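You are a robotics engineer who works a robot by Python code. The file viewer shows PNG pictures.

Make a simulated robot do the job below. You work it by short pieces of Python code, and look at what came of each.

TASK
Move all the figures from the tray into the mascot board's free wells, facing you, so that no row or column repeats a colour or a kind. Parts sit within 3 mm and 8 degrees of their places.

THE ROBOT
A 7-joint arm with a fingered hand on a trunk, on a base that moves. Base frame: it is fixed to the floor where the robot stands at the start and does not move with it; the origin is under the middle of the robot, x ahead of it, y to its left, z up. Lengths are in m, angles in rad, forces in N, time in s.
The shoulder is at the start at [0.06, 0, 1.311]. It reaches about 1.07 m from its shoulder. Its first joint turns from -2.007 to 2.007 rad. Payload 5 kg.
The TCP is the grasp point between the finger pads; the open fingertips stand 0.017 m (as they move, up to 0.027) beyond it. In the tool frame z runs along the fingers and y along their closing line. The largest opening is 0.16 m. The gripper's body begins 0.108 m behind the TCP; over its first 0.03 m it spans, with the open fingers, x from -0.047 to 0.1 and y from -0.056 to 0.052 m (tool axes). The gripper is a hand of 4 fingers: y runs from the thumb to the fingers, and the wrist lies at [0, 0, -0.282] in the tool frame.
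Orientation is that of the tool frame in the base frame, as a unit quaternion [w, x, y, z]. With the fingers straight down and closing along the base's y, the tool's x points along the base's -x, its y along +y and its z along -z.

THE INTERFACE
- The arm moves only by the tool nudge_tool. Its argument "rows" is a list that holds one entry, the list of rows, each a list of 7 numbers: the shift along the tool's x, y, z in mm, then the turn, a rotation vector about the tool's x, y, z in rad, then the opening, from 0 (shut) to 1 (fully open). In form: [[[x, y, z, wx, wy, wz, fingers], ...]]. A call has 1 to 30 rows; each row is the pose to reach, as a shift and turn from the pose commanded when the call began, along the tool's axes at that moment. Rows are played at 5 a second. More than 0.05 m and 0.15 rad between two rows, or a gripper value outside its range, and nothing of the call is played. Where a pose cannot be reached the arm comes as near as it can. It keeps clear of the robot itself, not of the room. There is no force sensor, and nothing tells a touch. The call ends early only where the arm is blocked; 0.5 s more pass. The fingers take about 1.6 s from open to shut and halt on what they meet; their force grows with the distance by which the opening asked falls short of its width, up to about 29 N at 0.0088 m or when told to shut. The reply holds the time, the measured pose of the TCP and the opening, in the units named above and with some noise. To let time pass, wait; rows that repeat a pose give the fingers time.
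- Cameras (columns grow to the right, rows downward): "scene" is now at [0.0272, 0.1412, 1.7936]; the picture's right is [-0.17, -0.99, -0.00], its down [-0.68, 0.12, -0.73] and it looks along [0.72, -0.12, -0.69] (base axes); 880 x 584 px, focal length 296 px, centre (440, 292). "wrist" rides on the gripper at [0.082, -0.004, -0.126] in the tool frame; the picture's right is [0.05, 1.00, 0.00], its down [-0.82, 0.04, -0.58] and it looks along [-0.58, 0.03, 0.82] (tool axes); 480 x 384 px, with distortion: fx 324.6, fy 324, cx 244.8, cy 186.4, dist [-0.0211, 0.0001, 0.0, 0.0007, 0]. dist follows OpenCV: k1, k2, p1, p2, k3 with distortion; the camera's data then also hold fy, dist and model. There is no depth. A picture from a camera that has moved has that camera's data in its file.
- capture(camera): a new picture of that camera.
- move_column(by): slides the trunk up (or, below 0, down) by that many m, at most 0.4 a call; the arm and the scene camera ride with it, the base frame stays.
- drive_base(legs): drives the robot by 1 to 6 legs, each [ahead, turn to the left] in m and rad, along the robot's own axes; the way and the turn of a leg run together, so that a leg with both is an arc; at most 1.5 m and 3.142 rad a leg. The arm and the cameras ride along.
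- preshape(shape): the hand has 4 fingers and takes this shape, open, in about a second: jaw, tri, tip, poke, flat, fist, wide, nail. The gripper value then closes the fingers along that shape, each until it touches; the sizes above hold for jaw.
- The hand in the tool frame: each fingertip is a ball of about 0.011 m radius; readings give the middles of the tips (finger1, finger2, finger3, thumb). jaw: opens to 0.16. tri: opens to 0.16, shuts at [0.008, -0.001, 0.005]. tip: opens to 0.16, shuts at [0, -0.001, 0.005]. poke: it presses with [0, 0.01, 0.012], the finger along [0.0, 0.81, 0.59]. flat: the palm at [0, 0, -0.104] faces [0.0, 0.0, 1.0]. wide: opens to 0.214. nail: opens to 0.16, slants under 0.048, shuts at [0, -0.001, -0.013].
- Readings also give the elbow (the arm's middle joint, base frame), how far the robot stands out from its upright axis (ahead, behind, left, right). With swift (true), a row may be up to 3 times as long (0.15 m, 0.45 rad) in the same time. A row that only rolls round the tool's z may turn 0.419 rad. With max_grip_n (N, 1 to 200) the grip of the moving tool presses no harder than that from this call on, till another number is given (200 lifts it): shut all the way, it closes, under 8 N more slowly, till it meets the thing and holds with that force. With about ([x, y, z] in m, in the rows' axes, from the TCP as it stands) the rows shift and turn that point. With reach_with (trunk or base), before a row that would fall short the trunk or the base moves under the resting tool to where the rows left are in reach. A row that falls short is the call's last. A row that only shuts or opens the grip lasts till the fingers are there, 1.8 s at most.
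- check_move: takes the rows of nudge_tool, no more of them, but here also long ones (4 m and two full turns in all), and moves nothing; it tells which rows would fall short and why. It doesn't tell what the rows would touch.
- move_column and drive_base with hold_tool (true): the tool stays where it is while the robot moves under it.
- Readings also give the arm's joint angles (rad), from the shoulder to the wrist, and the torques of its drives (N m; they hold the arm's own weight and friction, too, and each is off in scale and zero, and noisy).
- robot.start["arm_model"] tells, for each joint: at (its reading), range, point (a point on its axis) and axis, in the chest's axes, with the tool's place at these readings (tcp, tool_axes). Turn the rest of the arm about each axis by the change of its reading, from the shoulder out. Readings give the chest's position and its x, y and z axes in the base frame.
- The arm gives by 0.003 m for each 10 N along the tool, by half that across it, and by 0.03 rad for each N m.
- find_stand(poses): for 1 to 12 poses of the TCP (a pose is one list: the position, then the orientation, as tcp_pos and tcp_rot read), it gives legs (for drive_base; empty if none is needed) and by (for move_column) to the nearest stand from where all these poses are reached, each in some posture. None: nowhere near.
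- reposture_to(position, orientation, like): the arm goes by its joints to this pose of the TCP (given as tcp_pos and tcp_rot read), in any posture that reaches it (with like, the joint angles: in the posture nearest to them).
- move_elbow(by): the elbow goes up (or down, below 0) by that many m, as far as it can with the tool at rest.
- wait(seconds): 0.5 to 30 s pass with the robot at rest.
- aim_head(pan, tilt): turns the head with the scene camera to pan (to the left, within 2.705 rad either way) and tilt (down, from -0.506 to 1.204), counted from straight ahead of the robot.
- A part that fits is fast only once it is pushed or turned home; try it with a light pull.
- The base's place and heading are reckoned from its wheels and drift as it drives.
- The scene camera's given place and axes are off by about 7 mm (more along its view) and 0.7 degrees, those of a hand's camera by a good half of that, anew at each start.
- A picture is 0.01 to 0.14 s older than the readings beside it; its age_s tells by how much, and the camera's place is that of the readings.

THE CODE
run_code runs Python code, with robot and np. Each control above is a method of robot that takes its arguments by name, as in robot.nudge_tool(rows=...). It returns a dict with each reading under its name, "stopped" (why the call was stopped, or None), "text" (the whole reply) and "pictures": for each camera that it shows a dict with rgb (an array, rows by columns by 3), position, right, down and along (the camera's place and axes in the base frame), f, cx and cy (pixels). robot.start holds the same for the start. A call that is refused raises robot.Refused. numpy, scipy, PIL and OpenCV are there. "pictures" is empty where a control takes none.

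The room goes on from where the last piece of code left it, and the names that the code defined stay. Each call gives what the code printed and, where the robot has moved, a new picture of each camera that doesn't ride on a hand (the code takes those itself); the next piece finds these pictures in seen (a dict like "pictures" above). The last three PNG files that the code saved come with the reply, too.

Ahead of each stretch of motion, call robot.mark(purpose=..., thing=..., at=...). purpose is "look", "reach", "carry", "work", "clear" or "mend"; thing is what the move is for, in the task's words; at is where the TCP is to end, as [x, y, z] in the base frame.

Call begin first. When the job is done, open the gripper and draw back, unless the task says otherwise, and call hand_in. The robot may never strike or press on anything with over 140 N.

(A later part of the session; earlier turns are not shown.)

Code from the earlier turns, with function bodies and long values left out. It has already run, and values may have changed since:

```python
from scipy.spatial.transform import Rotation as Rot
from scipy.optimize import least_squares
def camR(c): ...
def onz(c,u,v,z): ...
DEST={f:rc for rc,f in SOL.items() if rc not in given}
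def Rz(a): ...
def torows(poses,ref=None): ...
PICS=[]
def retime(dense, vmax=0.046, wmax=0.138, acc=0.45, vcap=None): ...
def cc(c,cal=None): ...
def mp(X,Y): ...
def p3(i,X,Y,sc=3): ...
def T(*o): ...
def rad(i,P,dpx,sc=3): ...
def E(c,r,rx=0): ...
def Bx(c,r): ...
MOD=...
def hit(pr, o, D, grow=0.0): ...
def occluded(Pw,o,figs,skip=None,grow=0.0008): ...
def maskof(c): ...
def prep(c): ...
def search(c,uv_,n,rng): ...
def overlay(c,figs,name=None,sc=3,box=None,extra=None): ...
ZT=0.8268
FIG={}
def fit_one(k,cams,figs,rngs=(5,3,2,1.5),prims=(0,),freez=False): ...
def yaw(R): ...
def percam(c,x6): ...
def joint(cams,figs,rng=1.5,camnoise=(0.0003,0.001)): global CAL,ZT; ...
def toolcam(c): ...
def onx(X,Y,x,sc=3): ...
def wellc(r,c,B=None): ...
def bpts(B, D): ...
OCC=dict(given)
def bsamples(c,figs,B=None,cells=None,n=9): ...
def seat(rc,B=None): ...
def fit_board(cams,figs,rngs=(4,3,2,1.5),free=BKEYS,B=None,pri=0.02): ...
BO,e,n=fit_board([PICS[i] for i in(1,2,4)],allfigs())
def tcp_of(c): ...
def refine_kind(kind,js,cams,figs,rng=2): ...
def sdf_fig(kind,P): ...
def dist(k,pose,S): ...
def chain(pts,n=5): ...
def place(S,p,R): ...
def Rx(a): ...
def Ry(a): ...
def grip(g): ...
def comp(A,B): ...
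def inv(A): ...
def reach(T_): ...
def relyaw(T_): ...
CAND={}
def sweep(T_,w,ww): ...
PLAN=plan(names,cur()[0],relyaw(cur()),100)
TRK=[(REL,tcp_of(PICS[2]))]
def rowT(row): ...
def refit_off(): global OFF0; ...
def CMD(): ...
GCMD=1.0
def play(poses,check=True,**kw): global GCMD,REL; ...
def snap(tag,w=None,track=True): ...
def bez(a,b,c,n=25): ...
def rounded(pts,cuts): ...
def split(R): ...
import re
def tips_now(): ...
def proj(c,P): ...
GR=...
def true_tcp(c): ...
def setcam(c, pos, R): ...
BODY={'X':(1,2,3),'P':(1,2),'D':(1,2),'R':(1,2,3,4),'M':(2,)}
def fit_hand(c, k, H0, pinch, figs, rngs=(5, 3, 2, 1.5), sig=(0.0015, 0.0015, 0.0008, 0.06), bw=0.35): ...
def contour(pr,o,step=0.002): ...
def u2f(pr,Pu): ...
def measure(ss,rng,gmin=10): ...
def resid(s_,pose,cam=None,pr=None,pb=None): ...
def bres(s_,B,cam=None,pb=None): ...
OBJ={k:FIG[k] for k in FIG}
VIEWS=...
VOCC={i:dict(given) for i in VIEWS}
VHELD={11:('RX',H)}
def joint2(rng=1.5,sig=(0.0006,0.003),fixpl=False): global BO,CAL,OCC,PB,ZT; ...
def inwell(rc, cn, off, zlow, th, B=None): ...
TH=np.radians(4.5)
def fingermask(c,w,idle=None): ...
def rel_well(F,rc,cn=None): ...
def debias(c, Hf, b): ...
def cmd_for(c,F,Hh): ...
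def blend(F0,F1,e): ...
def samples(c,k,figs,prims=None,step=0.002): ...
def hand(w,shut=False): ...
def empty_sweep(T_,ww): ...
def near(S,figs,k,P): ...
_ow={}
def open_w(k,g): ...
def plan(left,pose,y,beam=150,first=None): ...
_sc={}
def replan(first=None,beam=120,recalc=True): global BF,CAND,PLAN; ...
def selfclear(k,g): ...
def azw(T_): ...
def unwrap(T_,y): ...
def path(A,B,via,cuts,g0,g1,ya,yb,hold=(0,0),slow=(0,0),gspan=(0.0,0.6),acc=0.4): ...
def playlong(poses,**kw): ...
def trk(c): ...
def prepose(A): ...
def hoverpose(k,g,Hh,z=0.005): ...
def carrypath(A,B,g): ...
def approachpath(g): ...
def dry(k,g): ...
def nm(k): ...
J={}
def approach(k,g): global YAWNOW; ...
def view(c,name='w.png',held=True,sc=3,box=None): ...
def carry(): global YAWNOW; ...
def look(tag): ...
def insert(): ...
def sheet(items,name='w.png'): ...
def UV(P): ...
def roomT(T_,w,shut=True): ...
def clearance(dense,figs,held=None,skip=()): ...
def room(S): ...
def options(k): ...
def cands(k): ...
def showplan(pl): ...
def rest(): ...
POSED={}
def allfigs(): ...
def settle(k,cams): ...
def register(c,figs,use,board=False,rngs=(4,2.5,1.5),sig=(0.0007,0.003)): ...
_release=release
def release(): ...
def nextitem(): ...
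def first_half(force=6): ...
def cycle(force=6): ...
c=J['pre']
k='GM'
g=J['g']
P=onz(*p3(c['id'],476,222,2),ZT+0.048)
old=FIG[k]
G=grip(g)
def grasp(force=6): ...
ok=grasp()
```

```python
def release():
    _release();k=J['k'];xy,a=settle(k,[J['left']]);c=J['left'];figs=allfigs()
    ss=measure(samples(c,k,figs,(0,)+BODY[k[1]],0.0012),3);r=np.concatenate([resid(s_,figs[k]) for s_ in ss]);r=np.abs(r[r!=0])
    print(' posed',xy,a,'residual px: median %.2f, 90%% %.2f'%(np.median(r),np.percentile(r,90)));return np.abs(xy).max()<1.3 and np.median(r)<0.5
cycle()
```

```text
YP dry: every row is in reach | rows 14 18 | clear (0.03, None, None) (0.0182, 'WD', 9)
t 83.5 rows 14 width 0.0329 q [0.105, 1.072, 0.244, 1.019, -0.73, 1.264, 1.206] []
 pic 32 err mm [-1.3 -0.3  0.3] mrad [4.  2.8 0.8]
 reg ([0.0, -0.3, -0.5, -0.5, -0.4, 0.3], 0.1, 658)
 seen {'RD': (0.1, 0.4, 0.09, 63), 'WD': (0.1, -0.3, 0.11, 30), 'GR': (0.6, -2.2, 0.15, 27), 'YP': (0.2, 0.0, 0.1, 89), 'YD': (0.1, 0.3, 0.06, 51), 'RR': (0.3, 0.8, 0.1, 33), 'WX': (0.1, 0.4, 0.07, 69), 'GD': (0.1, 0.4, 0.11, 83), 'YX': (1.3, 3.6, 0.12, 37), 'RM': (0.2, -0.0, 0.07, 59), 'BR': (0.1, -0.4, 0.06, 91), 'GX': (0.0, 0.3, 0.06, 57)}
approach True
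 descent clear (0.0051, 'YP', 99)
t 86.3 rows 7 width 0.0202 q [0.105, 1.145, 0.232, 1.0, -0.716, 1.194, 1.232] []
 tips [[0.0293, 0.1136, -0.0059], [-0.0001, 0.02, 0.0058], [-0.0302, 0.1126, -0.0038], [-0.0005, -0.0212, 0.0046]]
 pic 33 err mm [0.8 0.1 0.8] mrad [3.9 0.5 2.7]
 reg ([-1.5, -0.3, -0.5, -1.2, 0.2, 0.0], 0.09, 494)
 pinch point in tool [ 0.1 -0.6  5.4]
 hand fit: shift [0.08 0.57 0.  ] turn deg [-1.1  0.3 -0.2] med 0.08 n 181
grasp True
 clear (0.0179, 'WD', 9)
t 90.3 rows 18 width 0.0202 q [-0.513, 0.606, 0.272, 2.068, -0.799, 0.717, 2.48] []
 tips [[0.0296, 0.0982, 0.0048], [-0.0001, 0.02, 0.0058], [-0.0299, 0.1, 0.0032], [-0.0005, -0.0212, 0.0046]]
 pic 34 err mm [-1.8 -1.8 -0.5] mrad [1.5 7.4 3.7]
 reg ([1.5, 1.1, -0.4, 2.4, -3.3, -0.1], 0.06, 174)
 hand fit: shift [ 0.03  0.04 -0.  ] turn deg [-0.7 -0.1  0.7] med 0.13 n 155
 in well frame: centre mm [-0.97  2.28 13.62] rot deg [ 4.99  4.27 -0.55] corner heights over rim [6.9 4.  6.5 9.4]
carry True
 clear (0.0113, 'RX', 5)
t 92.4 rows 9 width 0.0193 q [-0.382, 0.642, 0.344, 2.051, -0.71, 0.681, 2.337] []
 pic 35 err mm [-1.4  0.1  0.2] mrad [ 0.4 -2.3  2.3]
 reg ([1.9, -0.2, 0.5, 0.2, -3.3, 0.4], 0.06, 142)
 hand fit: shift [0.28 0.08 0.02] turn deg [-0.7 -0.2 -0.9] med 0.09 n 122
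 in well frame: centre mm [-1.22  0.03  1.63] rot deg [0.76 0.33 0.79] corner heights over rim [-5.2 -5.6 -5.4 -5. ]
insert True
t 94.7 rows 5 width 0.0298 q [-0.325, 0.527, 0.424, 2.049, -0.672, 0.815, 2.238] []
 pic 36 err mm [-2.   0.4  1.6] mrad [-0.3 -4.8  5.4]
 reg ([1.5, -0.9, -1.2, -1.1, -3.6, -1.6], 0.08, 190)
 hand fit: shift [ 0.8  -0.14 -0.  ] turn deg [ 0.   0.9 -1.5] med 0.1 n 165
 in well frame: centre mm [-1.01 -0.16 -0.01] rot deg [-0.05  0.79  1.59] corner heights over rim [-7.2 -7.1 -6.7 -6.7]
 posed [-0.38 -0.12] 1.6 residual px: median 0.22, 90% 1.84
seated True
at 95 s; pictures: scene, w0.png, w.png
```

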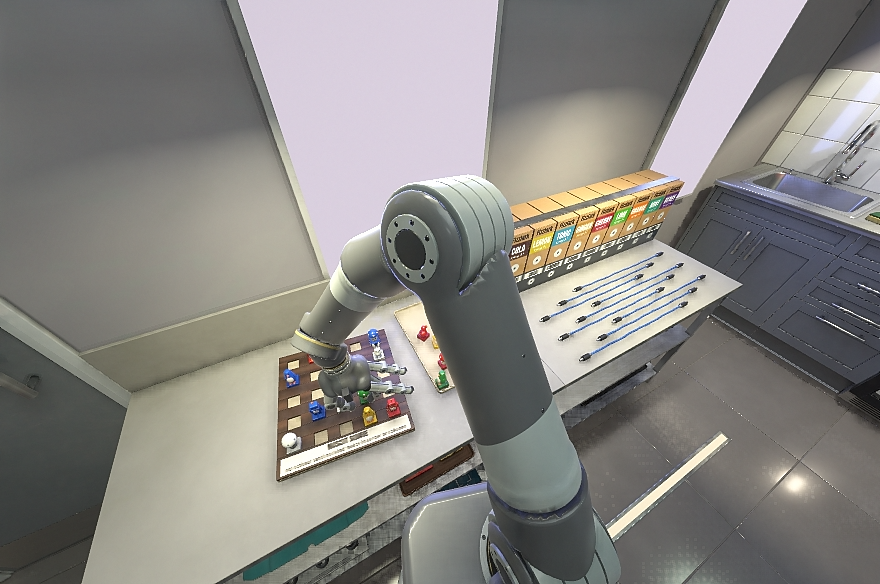

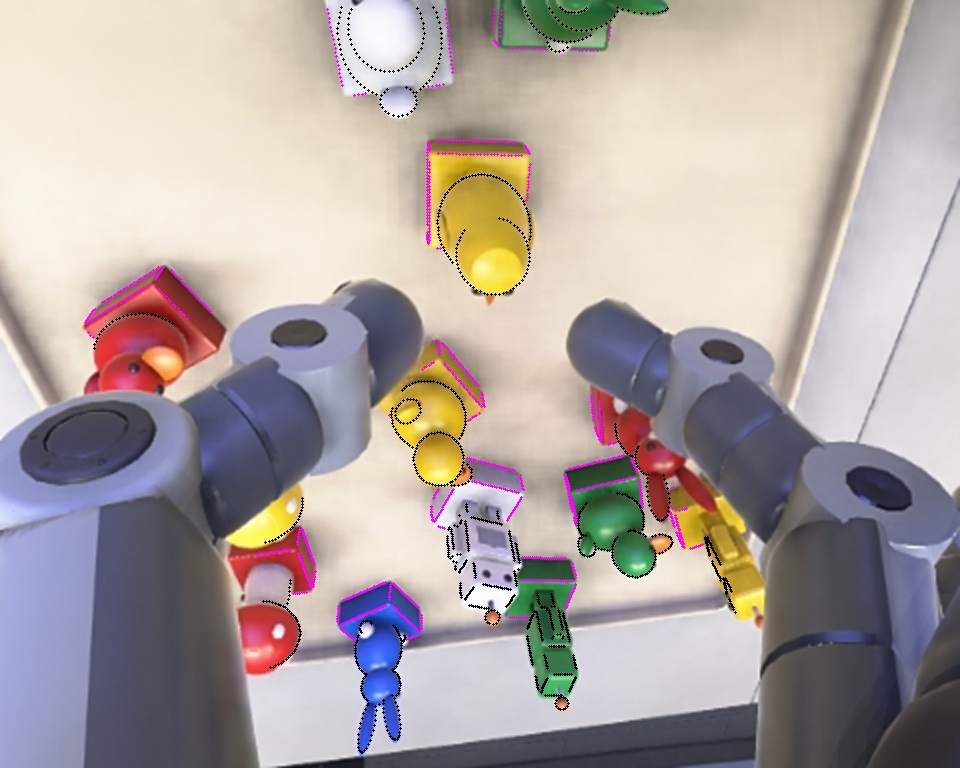

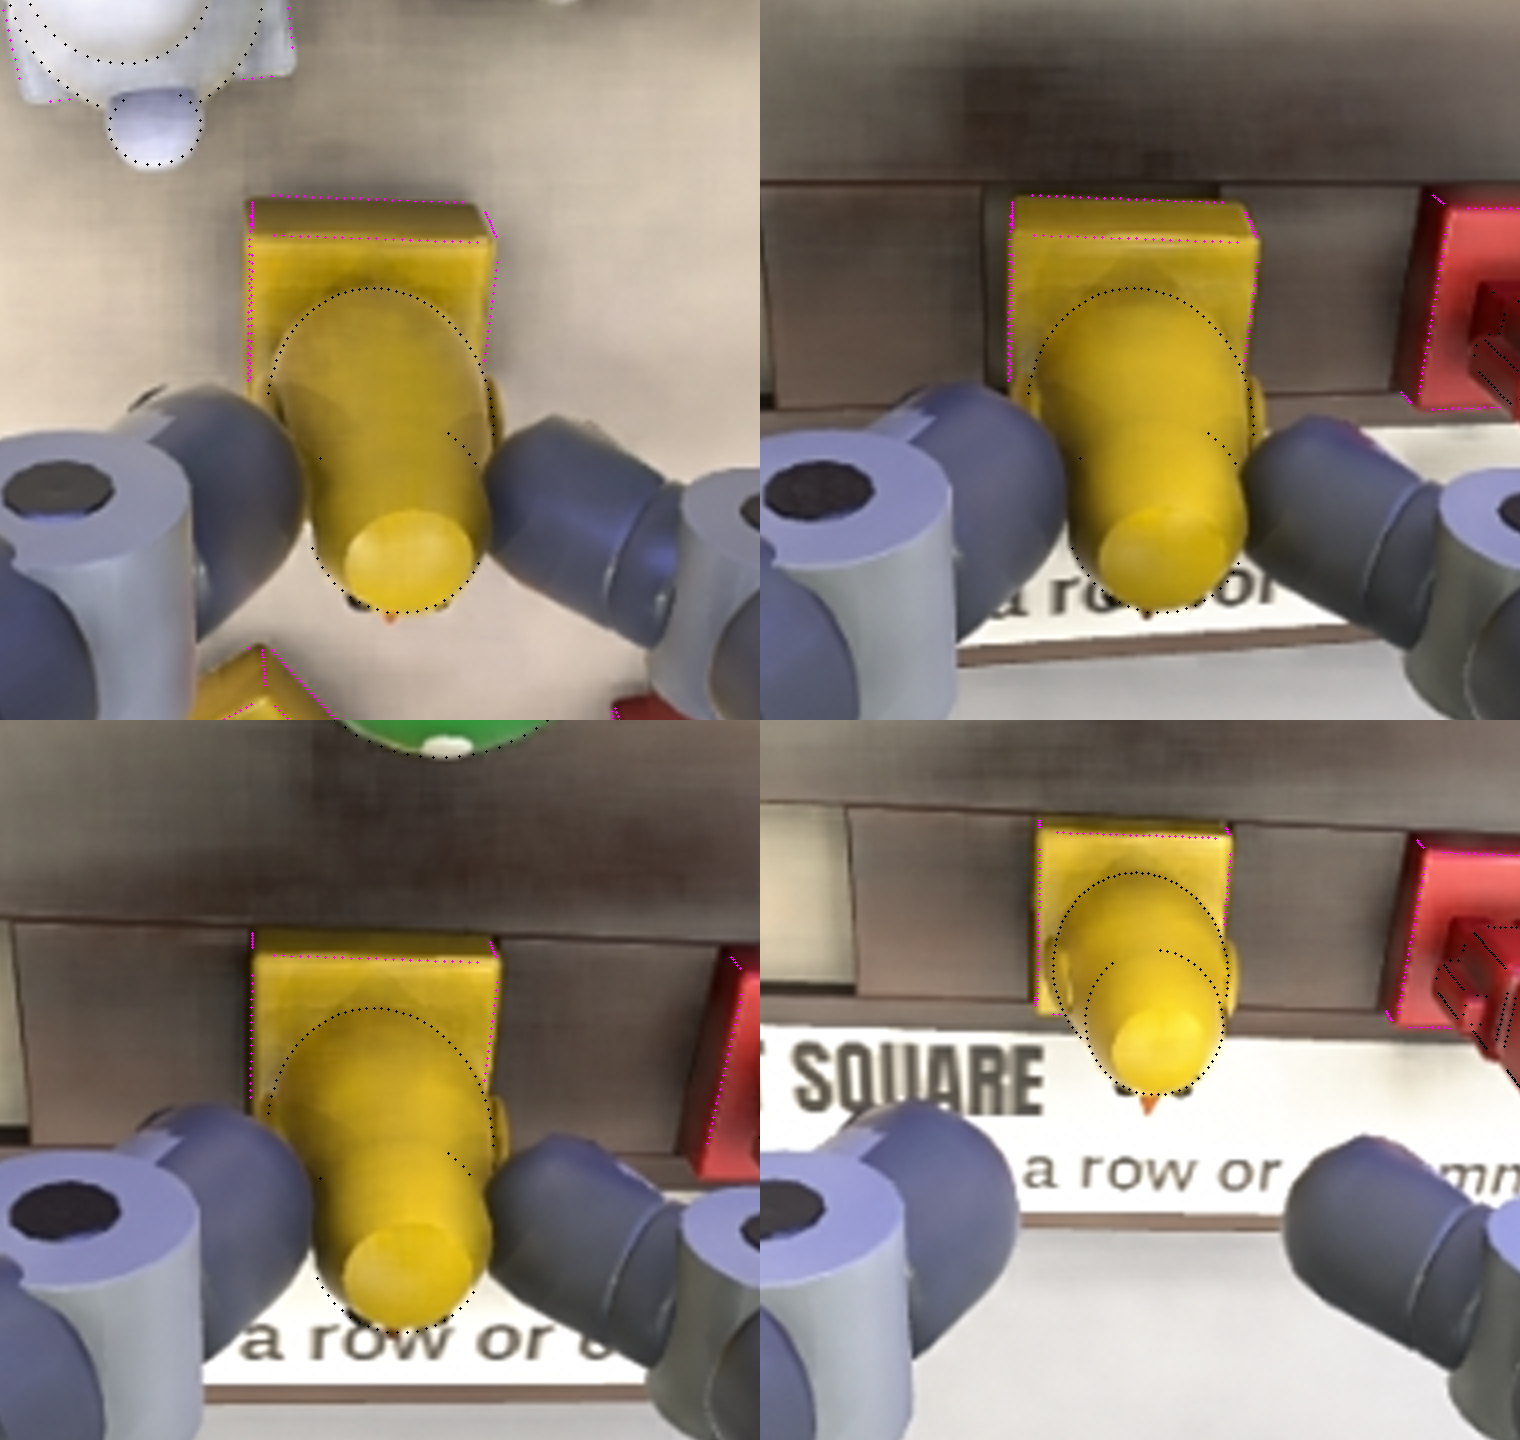

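```python
names_left=list(FIG)
VIEWS[17]=[j for j in VIEWS[17] if j!='GM']
VIEWS[22]=names_left+['YP','BM'];VOCC[22]=dict(VOCC[21])
VIEWS[32]=names_left+['YP'];VOCC[32]=dict(VOCC[31])
VIEWS[33]=names_left;VOCC[33]=dict(VOCC[31]);VHELD[33]=('YP',J['H'])
VIEWS[34]=[];VOCC[34]=dict(VOCC[31]);VHELD[34]=('YP',J['H'])
print(list(VIEWS))
for it in range(2): dev,sd=joint2(fixpl=True)
print(dev,sd[:6])
for j in FIG: FIG[j]=OBJ[j]
```

```text
[1, 2, 4, 5, 6, 7, 10, 11, 12, 16, 21, 17, 26, 31, 36, 22, 32, 33, 34]
cal [-1.7524  0.7256  1.3859  6.3726  3.3029 -8.1491] plinth [33.5807 33.5807 15.5367] bevel 0.72 pb 0.137 ZT 0.8256 med 0.091 {'x': 0.78211, 'y': -0.02543, 'yaw': -0.27326, 'pitch': 0.06794, 'w': 0.03503, 'z': 0.84129, 'd': 0.00692}
cal [-1.7466  0.726   1.3592  6.3268  3.2919 -8.172 ] plinth [33.5825 33.5825 15.5357] bevel 0.72 pb 0.138 ZT 0.8257 med 0.091 {'x': 0.7821, 'y': -0.02542, 'yaw': -0.27323, 'pitch': 0.06794, 'w': 0.03503, 'z': 0.84132, 'd': 0.00692}
[[-0.5904  0.1569  0.4331  1.5489  0.8292  0.1424]
 [ 0.4918  0.2088  0.3937  0.1876 -0.4297 -0.1212]
 [ 0.3852  0.955   0.1516  0.1162  0.1943  0.3488]
 [ 0.2882 -0.0013  0.6243 -0.8473 -1.1565  0.6349]
 [ 0.7453  0.0977 -0.3342 -1.1775  2.7896  2.7649]
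 [-0.03   -0.191   0.326   0.6095 -0.8034  0.3494]
 [-0.0212  0.0742  0.1247  1.0191 -0.3262 -0.2735]
 [ 0.1045 -0.3465  0.2706  2.4282  0.7038 -0.8248]
 [-1.0754 -0.2746 -0.9704 -0.7716  1.6856  0.9731]
 [ 0.3639 -0.5331 -0.1892 -0.4022 -0.9362 -0.8603]
 [-1.1215  0.1857  0.0233 -0.3367 -0.6286 -1.4111]
 [ 1.0422  0.6479  0.5707  1.1845 -1.6713  0.7705]
 [-0.133  -0.6787  0.168  -0.6757  1.9548  0.8539]
 [-0.0838  0.5511 -0.6801 -1.0384 -0.4841 -1.507 ]
 [ 0.7864 -1.2409 -1.0615 -0.2533  0.1455 -1.6499]
 [ 0.3746 -0.1582  1.1028  0.3589 -0.1241  1.0657]
 [-0.3093 -0.1614 -0.342  -0.4392 -0.4648  0.4752]
 [-1.843  -0.1402 -0.3855 -1.5614  0.131   0.0681]
 [ 0.6253  0.8485 -0.226   2.3261 -0.8708 -0.2027]] [0.2105 0.7796 1.1162 0.7193 0.8137 0.8809]
at 95 s; pictures: none, as the robot has not moved
```

```python
def tipfit(c,idx,rad,a0,a1):
    tc=toolcam(c);cen=np.array(c['st']['fingertips'][idx]);cen[0]=0;cen[2]=(0.0062 if idx==1 else 0.0040);x=np.zeros(3)
    for rng in(4,2):
        def pts(x):
            sph=dict(t='e',c=cen+[0,x[0]*.001,x[1]*.001],r=np.full(3,rad+x[2]*.001),R=np.eye(3));return proj(tc,u2f(sph,contour(dict(sph,r=np.full(3,rad)),tc['position'],0.0007)[0])) if False else proj(tc,sph['c']+sph['r']*PU)
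        PU=contour(dict(t='e',c=cen,r=np.full(3,rad),R=np.eye(3)),tc['position'],0.0007)[0][:,:3]
        a=pts(x);n=a-a.mean(0);n/=np.linalg.norm(n,axis=1)[:,None];an=np.degrees(np.arctan2(-n[:,1],n[:,0]))%360;ok=((an-a0)%360)<(a1-a0)
        d,g=search(c,a[ok],n[ok],rng);m=a[ok]+d[:,None]*n[ok]
        x=least_squares(lambda x:((pts(x)[ok]-m)*n[ok]).sum(1),x,loss='cauchy',f_scale=0.3).x
    return x
for i in(22,27,32,36): print(i,'finger dy,dz,dr',tipfit(PICS[i],1,0.0107,110,238),'thumb',tipfit(PICS[i],3,0.0127,-38,65))
```

```text
22 finger dy,dz,dr [-0.0953  0.2955 -0.4695] thumb [-1.3191 -0.831   0.2994]
27 finger dy,dz,dr [-0.1235  0.0289 -0.389 ] thumb [-0.5372 -1.1373 -0.1237]
32 finger dy,dz,dr [-1.0224 -0.4296 -0.6479] thumb [-1.0623  0.6498 -0.5661]
36 finger dy,dz,dr [-0.5376 -0.0474 -0.3261] thumb [-0.7091 -0.2618 -0.0415]
at 95 s; pictures: none, as the robot has not moved
```

```python
POSED.clear()
for j,ids in dict(RX=(16,),WP=(21,),BM=(26,),GM=(31,),YP=(36,)).items(): print(j,settle(j,[PICS[i] for i in ids]))
refine_kind('D',(1,2,3,4),[PICS[i] for i in(4,5,6,7,10,17,22,32)],FIG)
refine_kind('R',(1,2),[PICS[i] for i in(4,5,6,10,17,22,32)],FIG)
MOD['D'][3]['r'][2]=max(MOD['D'][3]['r'][2],0.002)
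replan(first='YD',beam=400)
```

```text
RX (array([0.1 , 0.33]), np.float64(0.6))
WP (array([0.62, 0.72]), np.float64(0.4))
BM (array([-0.7 ,  0.27]), np.float64(-0.1))
GM (array([-0.33, -0.42]), np.float64(-0.5))
YP (array([-0.51, -0.11]), np.float64(1.6))
D 1 [-1.1079  0.     24.7746] [15.8375 14.323  12.1115]
D 2 [ 3.8825  0.     45.4346] [ 9.5943  9.4202 10.5535]
D 3 [15.1654  0.     43.407 ] [6.9516 6.2796 2.4476]
D 4 [-15.729   0.     35.067] [3.6075 5.056  4.0559]
R 1 [-0.9735  0.     27.7991] [11.8743 12.2469 14.37  ]
R 2 [ 2.0037  0.     47.0165] [ 9.6164 10.0113  8.5964]
47.73
YD (3, 4) a 202 tx 0 ty 0 cn (1, -1) ww 28 yaw 1.27 0.12 reach 0.640 0.498 clear 9.4 room 25
YM (1, 1) a 45 tx 0 ty 0 cn (1, 1) ww 44 yaw 0.85 3.43 reach 0.610 0.704 clear 12.0 room 26
RM (2, 2) a 0 tx 0 ty 0 cn (1, 1) ww 44 yaw 1.86 2.69 reach 0.524 0.613 clear 12.0 room 26
GP (2, 4) a 0 tx 0 ty 0 cn (1, 1) ww 30 yaw 1.73 2.91 reach 0.458 0.566 clear 12.0 room 35
BR (2, 3) a -40 tx 4 ty 0 cn (1, 1) ww 29 yaw 3.29 2.11 reach 0.486 0.568 clear 9.1 room 24
RD (1, 3) a 180 tx 12 ty 0 cn (1, -1) ww 28 yaw 2.28 -0.40 reach 0.614 0.668 clear 5.4 room 20
BD (4, 2) a 27 tx 7 ty 25 cn (1, 1) ww 29 yaw -0.57 3.17 reach 0.761 0.612 clear 6.2 room 22
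GX (1, 2) a -90 tx 0 ty 0 cn (1, 1) ww 24 yaw 3.45 1.16 reach 0.531 0.674 clear 10.3 room 37
GR (4, 1) a -40 tx 0 ty 8 cn (1, 1) ww 28 yaw -0.45 1.84 reach 0.763 0.542 clear 11.4 room 22
WD (2, 1) a 22 tx 0 ty 8 cn (1, 1) ww 28 yaw 0.75 2.99 reach 0.749 0.681 clear 8.1 room 21
RR (3, 0) a 40 tx 0 ty 0 cn (1, 1) ww 29 yaw 1.30 3.14 reach 0.667 0.628 clear 12.0 room 26
WX (0, 3) a -90 tx 0 ty 0 cn (1, 1) ww 24 yaw 4.66 1.29 reach 0.585 0.715 clear 12.0 room 18
YX (2, 0) a 0 tx 0 ty 0 cn (1, 1) ww 31 yaw 2.49 2.51 reach 0.620 0.682 clear 12.0 room 39
GD (0, 0) a 180 tx 7 ty 15 cn (1, -1) ww 28 yaw 2.43 -0.59 reach 0.639 0.750 clear 7.8 room 22
at 95 s; pictures: none, as the robot has not moved
```

```python
ok=first_half();view(J['held' if 'held' in J else 'pre'],held='held' in J,sc=5,box=(130,50,380,260))
```

```text
YD dry: every row is in reach | rows 12 14 | clear (0.03, None, None) (0.018, 'GM', 297)
t 97.5 rows 12 width 0.0298 q [0.405, 0.916, 0.543, 1.445, -0.829, 1.087, 0.347] []
 pic 37 err mm [ 0.3  0.1 -0.1] mrad [ 1.3 -2.3  1.9]
 reg ([-0.7, -0.5, -0.6, -0.1, 0.8, -1.4], 0.09, 520)
 seen {'GR': (0.1, -0.0, 0.04, 54), 'YM': (0.2, 1.1, 0.05, 29), 'YD': (0.2, 0.1, 0.1, 88), 'RR': (0.1, 0.3, 0.09, 29), 'WX': (0.3, -0.9, 0.05, 28), 'GD': (0.1, -0.2, 0.05, 79), 'YX': (0.1, -0.4, 0.07, 61), 'RM': (0.0, -0.4, 0.11, 92), 'BR': (0.0, -0.1, 0.09, 64)}
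approach True
 descent clear (0.005, 'YD', 99)
t 100.5 rows 8 width 0.0153 q [0.379, 1.0, 0.504, 1.436, -0.834, 0.991, 0.398] []
 tips [[0.0299, 0.1162, -0.0071], [0.0002, 0.0174, 0.0058], [-0.0304, 0.1122, -0.0043], [0.0, -0.0209, 0.0037]]
 pic 38 err mm [-0.3 -0.9 -0.6] mrad [-0.2 -2.3  1.1]
 reg ([-0.5, 0.6, -0.1, -1.4, 0.0, -0.4], 0.08, 288)
 pinch point in tool [ 0.5 -0.5  4.7]
 hand fit: shift [ 0.31 -0.8   0.  ] turn deg [-0.3 -0.8 -0.2] med 0.08 n 182
grasp True
at 100 s; pictures: scene, w0.png, w.png
```

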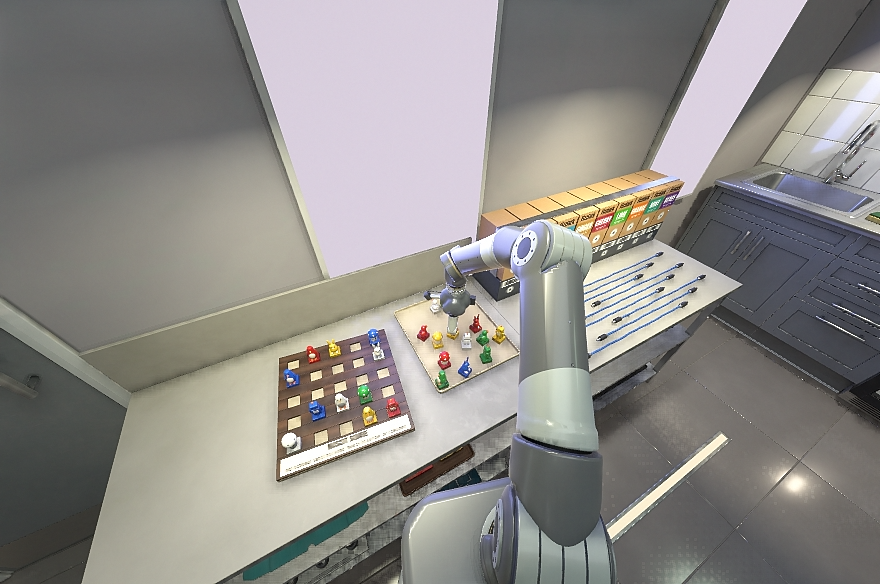

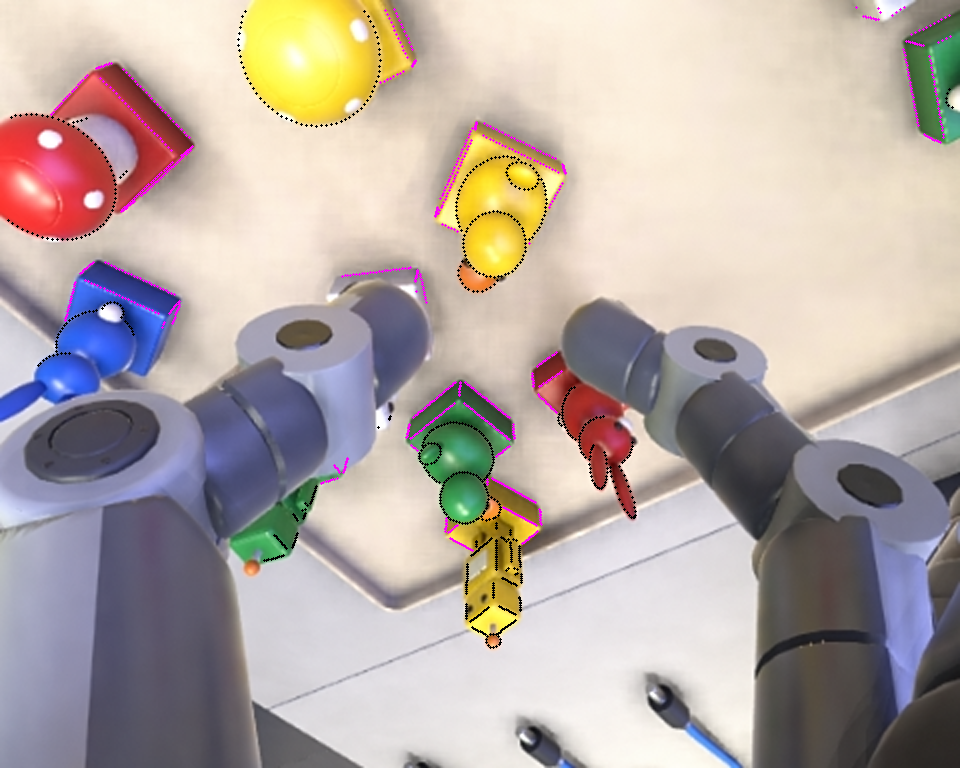

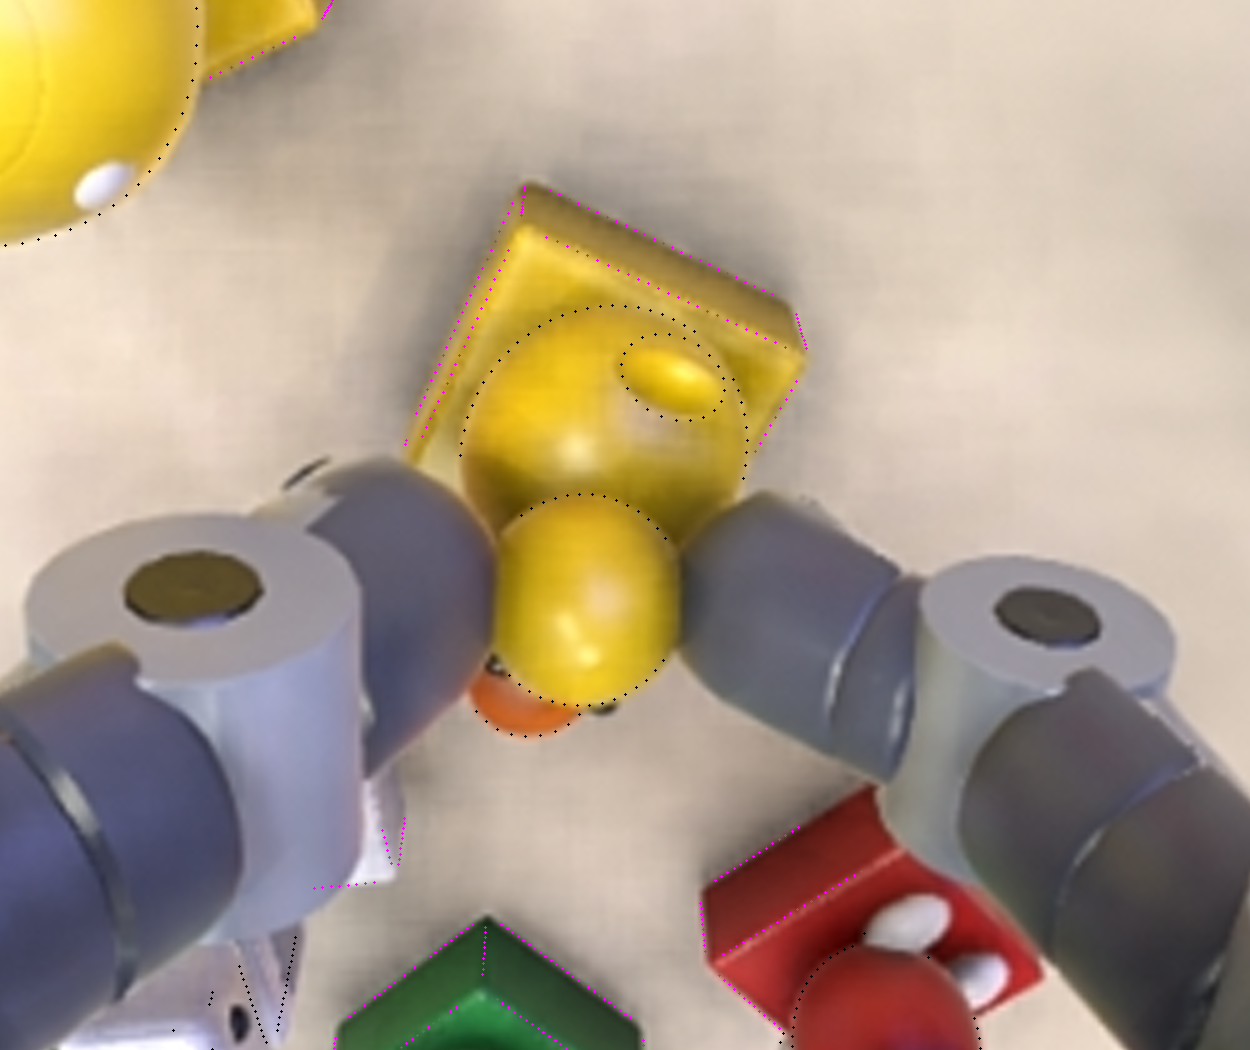

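```python
rest()
```

```text
clear (0.0185, 'GR', 0)
t 103.8 rows 14 width 0.0152 q [-0.175, 0.649, 0.382, 2.037, -0.834, 0.613, 1.922] []
 tips [[0.0302, 0.0951, 0.0033], [0.0002, 0.0174, 0.0058], [-0.0304, 0.1036, 0.0008], [0.0, -0.0209, 0.0037]]
 pic 39 err mm [-0.3 -0.8  0.2] mrad [-1.1  3.9  4.9]
 reg ([0.2, -0.1, -0.4, -0.5, -0.4, 0.3], 0.06, 135)
 hand fit: shift [0.31 0.22 0.  ] turn deg [ 0.8 -0.5  0.2] med 0.07 n 167
 in well frame: centre mm [-0.97  1.87 14.23] rot deg [4.09 3.54 0.16] corner heights over rim [7.5 5.1 7.2 9.5]
carry True
 clear (0.0131, 'GM', 4)
t 105.9 rows 9 width 0.0152 q [-0.068, 0.707, 0.45, 2.0, -0.761, 0.62, 1.801] []
 pic 40 err mm [-1.   1.3  0.3] mrad [-1.  -3.7 -1.3]
 reg ([0.8, -1.2, 0.5, -1.4, -1.4, 1.8], 0.06, 138)
 hand fit: shift [-0.14  0.04 -0.01] turn deg [0.2 1.1 1.2] med 0.06 n 112
 in well frame: centre mm [-0.63 -1.31  1.13] rot deg [-0.68  1.41 -1.49] corner heights over rim [-6.4 -6.  -5.2 -5.6]
insert True
t 108.4 rows 6 width 0.0275 q [0.0, 0.569, 0.536, 2.014, -0.677, 0.754, 1.667] []
 pic 41 err mm [-0.5 -0.4  0.6] mrad [-0.9 -4.4  1.1]
 reg ([-0.0, 0.3, -0.0, 1.0, 0.4, -2.7], 0.04, 184)
 hand fit: shift [-0.11 -0.8  -0.  ] turn deg [ 0.3  0.1 -0.9] med 0.11 n 167
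 in well frame: centre mm [ 0.4  -0.78 -0.01] rot deg [-0.28 -0.    0.9 ] corner heights over rim [-7.  -6.8 -6.8 -7. ]
 posed [ 0.4  -0.65] 1.0 residual px: median 0.17, 90% 0.59
seated True
at 108 s; pictures: scene, w.png
```

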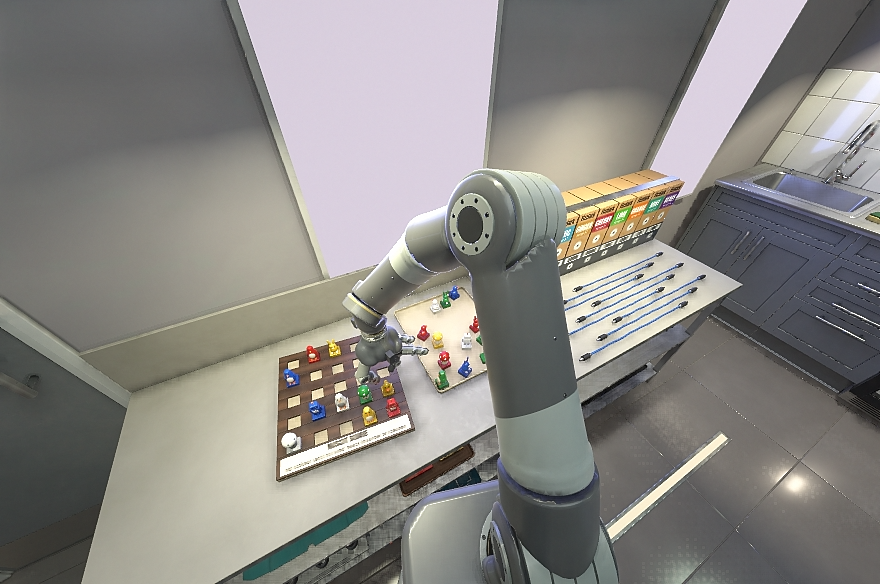

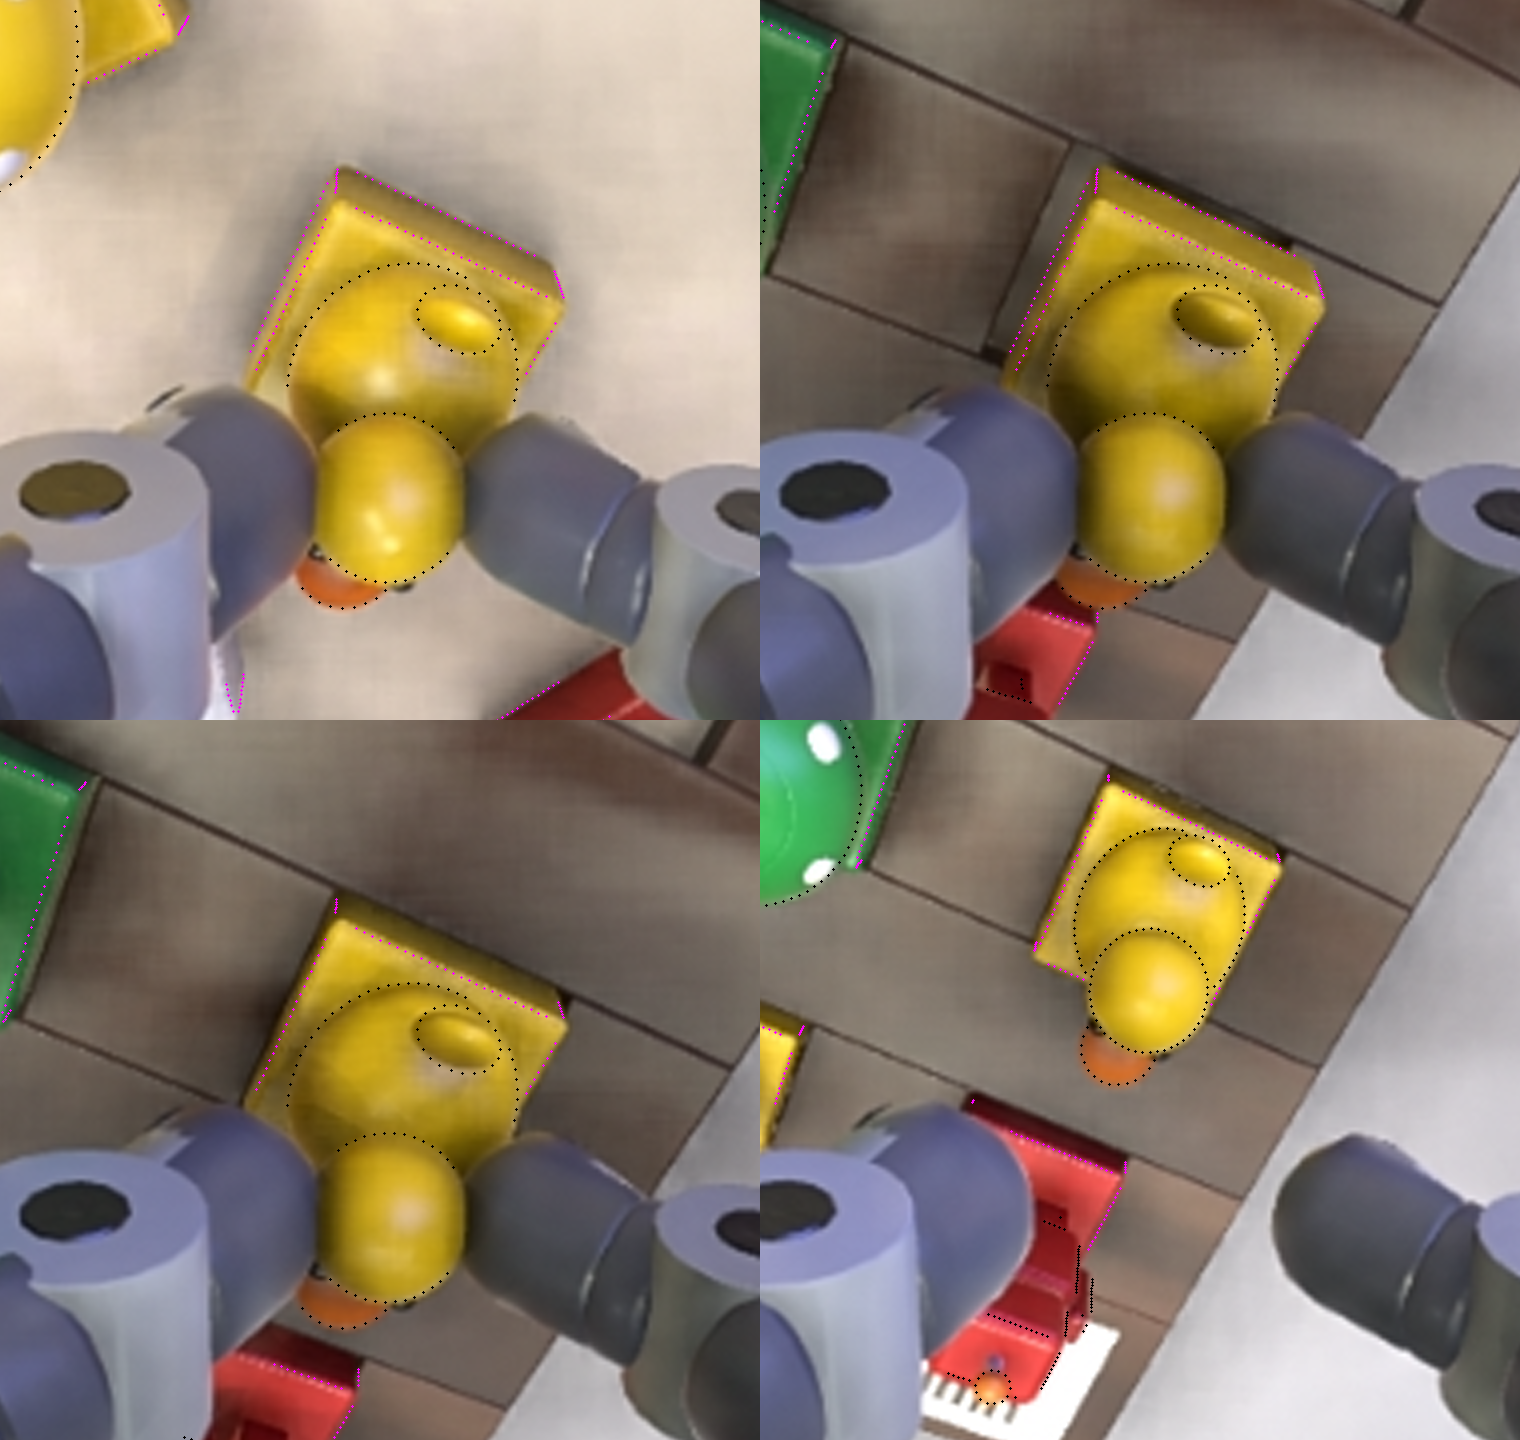

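```python
import inspect
def plan(left,pose,y,beam=150,first=None):
    idx={k:i for i,k in enumerate(left)};n=len(left);D={}
    for k in left:
        C=CAND[k];ca=np.full((len(C),n),0.012);cb=ca.copy();fx=np.full(len(C),0.012)
        for i,g in enumerate(C):
            for j,d in g['ca'].items():
                if j in idx: ca[i,idx[j]]=d
            for j,d in g['cb'].items():
                if j in idx: cb[i,idx[j]]=d
                else: fx[i]=min(fx[i],d)
        A=np.array([g['A'][0] for g in C]);ya=np.array([g['ya'] for g in C])
        c0=np.array([g['c0']+0.5*max(np.linalg.norm(g['A'][0]-g['B'][0])/0.23,abs(g['ya']-g['yb'])/0.69) for g in C]);D[k]=(ca,cb,fx,A,ya,c0)
    pen=lambda cl:np.maximum(0,0.009-cl)*400+np.maximum(0,0.007-cl)*2500
    memo={}
    def ev(mask):
        if mask not in memo:
            rem=np.array([(mask>>i)&1==0 for i in range(n)]);o={};h={}
            for k in left:
                if not rem[idx[k]]: continue
                ca,cb,fx,A,ya,c0=D[k];clb=np.minimum(fx,cb[:,~rem].min(1,initial=0.012));o[k]=np.minimum(clb,ca[:,rem].min(1));h[k]=float((c0+pen(clb)).min())
            memo[mask]=(o,sum(h.values()))
        return memo[mask]
    states=[(0,0,pose,y,[])]
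    for step in range(n):
        new={}
        for cost,mask,p_,y_,seq in states:
            for k,cl in ev(mask)[0].items():
                if first and step==0 and k!=first: continue
                ca,cb,fx,A,ya,c0=D[k];v=c0+pen(cl)+0.5*np.maximum(np.linalg.norm(A-p_,axis=1)/0.23,np.abs(ya-y_)/0.69)
                i=int(v.argmin());m2=mask|1<<idx[k];g=CAND[k][i];key=(m2,round(g['yb']))
                if key not in new or new[key][0]>cost+v[i]: new[key]=(cost+v[i],m2,g['B'][0],g['yb'],seq+[(k,g,cl[i])])
        states=sorted(new.values(),key=lambda x:x[0]+ev(x[1])[1])[:beam]
    return states[0]
GR['D']=[(a,(3.9,0,45),19.0,0 if a%180==0 else 0.3) for a in(0,180,22,-22,158,202)]
GR['R']=[(a,(2.0,0,46.6),19.6,0 if a%180==0 else 0.3) for a in(0,180,40,-40,140,-140)]
_ow.clear();_sc.clear()
def options(k):
    if k=='BD': return [(a,(3.9,0,45),19.0,0,tx,ty) for a in(22,25,27,30) for tx in(4,7,9) for ty in(22,25,28)]
    return [(a,p_,w,c0,tx,ty) for a,p_,w,c0 in GR[k[1]] for tx in (0,4,7,10,12,-5) if not(tx>7 and k[1]=='X') for ty in (0,8,-8,15,-15,22,-22)]
def insert():
    k,g,c=J['k'],J['g'],J['hover'];rc=DEST[k];cn=g['cn']
    seq=[(-0.0012,0.0022,1),(-0.0011,-0.0006,1),(-0.0008,-0.0019,1),(0.0003,-0.0024,1),(0.0012,-0.0029,0.92),(0.0013,-0.0038,0.65),(0.0011,-0.0051,0.33),(0.0008,-0.0065,0.1),(0.0005,-0.0074,0)]
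    poses=[(*cmd_for(c,inwell(rc,cn,o,z,TH*t),J['H']),0.0) for o,z,t in seq]
    cl=clearance(poses,allfigs(),(k,J['H'],J['w']));print(' clear',cl);assert cl[0]>0.002
    play(poses,check=False);ok=look('down');T_=J['T']
    return ok and abs(T_[0][2])<0.002 and np.abs(T_[0][:2]).max()<0.0018 and T_[1][2,2]>np.cos(np.radians(4))
replan(beam=600)
```

```text
43.57
YM (1, 1) a 45 tx 0 ty 0 cn (1, 1) ww 45 yaw 0.85 3.43 reach 0.610 0.704 clear 12.0 room 26
RM (2, 2) a 0 tx 0 ty 0 cn (1, 1) ww 45 yaw 1.86 2.69 reach 0.524 0.613 clear 12.0 room 26
GP (2, 4) a 0 tx 0 ty 0 cn (1, 1) ww 31 yaw 1.73 2.91 reach 0.458 0.566 clear 12.0 room 35
BR (2, 3) a -40 tx 4 ty 0 cn (1, 1) ww 30 yaw 3.29 2.11 reach 0.486 0.568 clear 9.7 room 25
RD (1, 3) a 180 tx 12 ty 22 cn (1, -1) ww 29 yaw 2.48 -0.38 reach 0.694 0.571 clear 7.7 room 20
BD (4, 2) a 30 tx 7 ty 25 cn (1, 1) ww 30 yaw -0.51 3.21 reach 0.756 0.614 clear 11.3 room 22
GX (1, 2) a -90 tx 0 ty 0 cn (1, 1) ww 25 yaw 3.45 1.16 reach 0.531 0.674 clear 10.3 room 37
GR (4, 1) a -40 tx 0 ty 8 cn (1, 1) ww 30 yaw -0.45 1.83 reach 0.764 0.542 clear 11.3 room 22
WD (2, 1) a 22 tx 0 ty 15 cn (1, 1) ww 29 yaw 0.78 2.99 reach 0.725 0.716 clear 8.9 room 17
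RR (3, 0) a 40 tx 0 ty 0 cn (1, 1) ww 30 yaw 1.30 3.14 reach 0.667 0.628 clear 12.0 room 27
WX (0, 3) a -90 tx 0 ty 0 cn (1, 1) ww 25 yaw 4.66 1.29 reach 0.585 0.715 clear 12.0 room 18
YX (2, 0) a 0 tx 0 ty 0 cn (1, 1) ww 30 yaw 2.49 2.51 reach 0.620 0.682 clear 12.0 room 39
GD (0, 0) a 180 tx 10 ty 15 cn (1, -1) ww 29 yaw 2.46 -0.59 reach 0.630 0.758 clear 9.4 room 21
at 108 s; pictures: none, as the robot has not moved
```

```python
cycle()
```

```text
YM dry: would fall short: row 10, 11, 12, 13 (row 10: the arm would meet the robot's body; short by 0.002 m and 0.14 rad; another posture of the arm reaches the last pose; with reach_with the robot looks for a place from which the rows are in reach) | rows 9 28 | clear (0.03, None, None) (0.022, 'WR', 171)
Traceback (most recent call last):
  File "code57", line 1, in <module>
    cycle()
    ~~~~~^^
  File "code48", line 38, in cycle
    ok=first_half(force)
  File "code48", line 34, in first_half
    k,g=nextitem();ok=approach(k,g);print('approach',ok);view(J['pre'],'w0.png',held=False,sc=2)
                      ~~~~~~~~^^^^^
  File "code38", line 43, in approach
    assert dry(k,g)
           ~~~^^^^^
AssertionError
at 108 s; pictures: scene
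```

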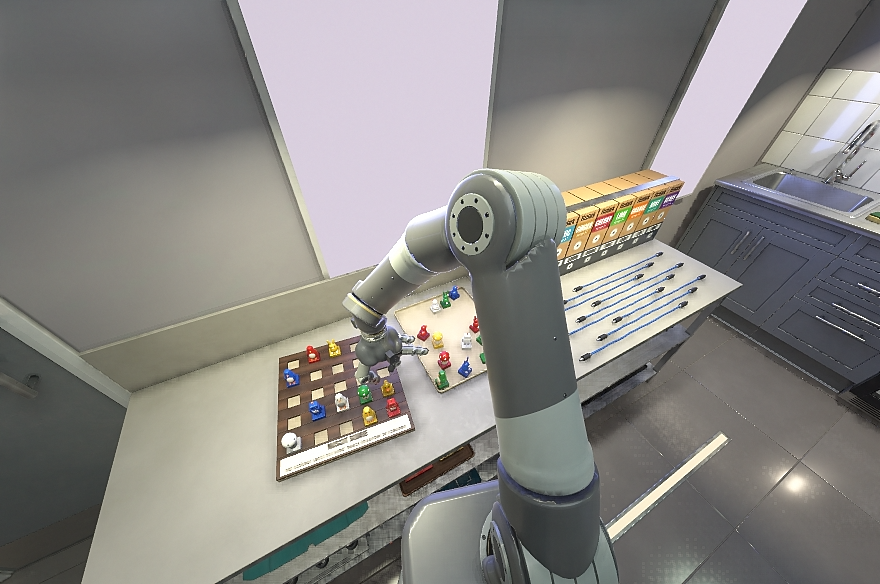

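```python
def dryrun(k,g,stride=4):
    p1,d1=approachpath(g);p2,d2=carrypath(g['A'],hoverpose(k,g,inv(grip(g))),g)
    ps=p1[stride//2::stride]+[p1[-1],(*g['A'],0.2)]+p2[stride//2::stride]+[p2[-1],(*g['B'],0.2)]
    return robot.check_move(rows=[torows(ps,CMD())])['text'].split('\n')[0],ps
k,g=nextitem()
for st in(2,3,4):
    t,ps=dryrun(k,g,st);print(st,len(ps),t);m=re.search(r'row (\d+)',t)
    if m: x=ps[int(m.group(1))-1];print('   at',x[0],relyaw(x[:2]))
for g2 in CAND[k]:
    if g2['tx']==0 and g2['ty']==0 and g2['cn']==(1,1): print(g2['a'],round(g2['ya'],2),round(g2['yb'],2),dryrun(k,g2,3)[0][:150])
```

```text
2 22 would fall short: row 18, 19, 20, 21, 22 (row 18: the arm would meet the robot's body; short by 0.001 m and 0.105 rad; another posture of the arm reaches the last pose; with reach_with the robot looks for a place from which the rows are in reach)
   at [0.8606 0.0158 0.9628] 3.305272705322153
3 16 would fall short: row 13, 14, 15, 16 (row 13: the arm would meet the robot's body; short by 0.002 m and 0.14 rad; another posture of the arm reaches the last pose; with reach_with the robot looks for a place from which the rows are in reach)
   at [ 0.8548 -0.003   0.978 ] 3.1887138289612365
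4 13 would fall short: row 10, 11, 12, 13 (row 10: the arm would meet the robot's body; short by 0.002 m and 0.14 rad; another posture of the arm reaches the last pose; with reach_with the robot looks for a place from which the rows are in reach)
   at [ 0.8548 -0.003   0.978 ] 3.1887138289612365
0 0.07 2.65 every row is in reach
45 0.85 3.43 would fall short: row 13, 14, 15, 16 (row 13: the arm would meet the robot's body; short by 0.002 m and 0.14 rad; another posture of the arm reaches t
180 3.21 -0.49 every row is in reach
225 3.99 0.29 every row is in reach
315 -0.72 1.86 every row is in reach
at 108 s; pictures: scene
```

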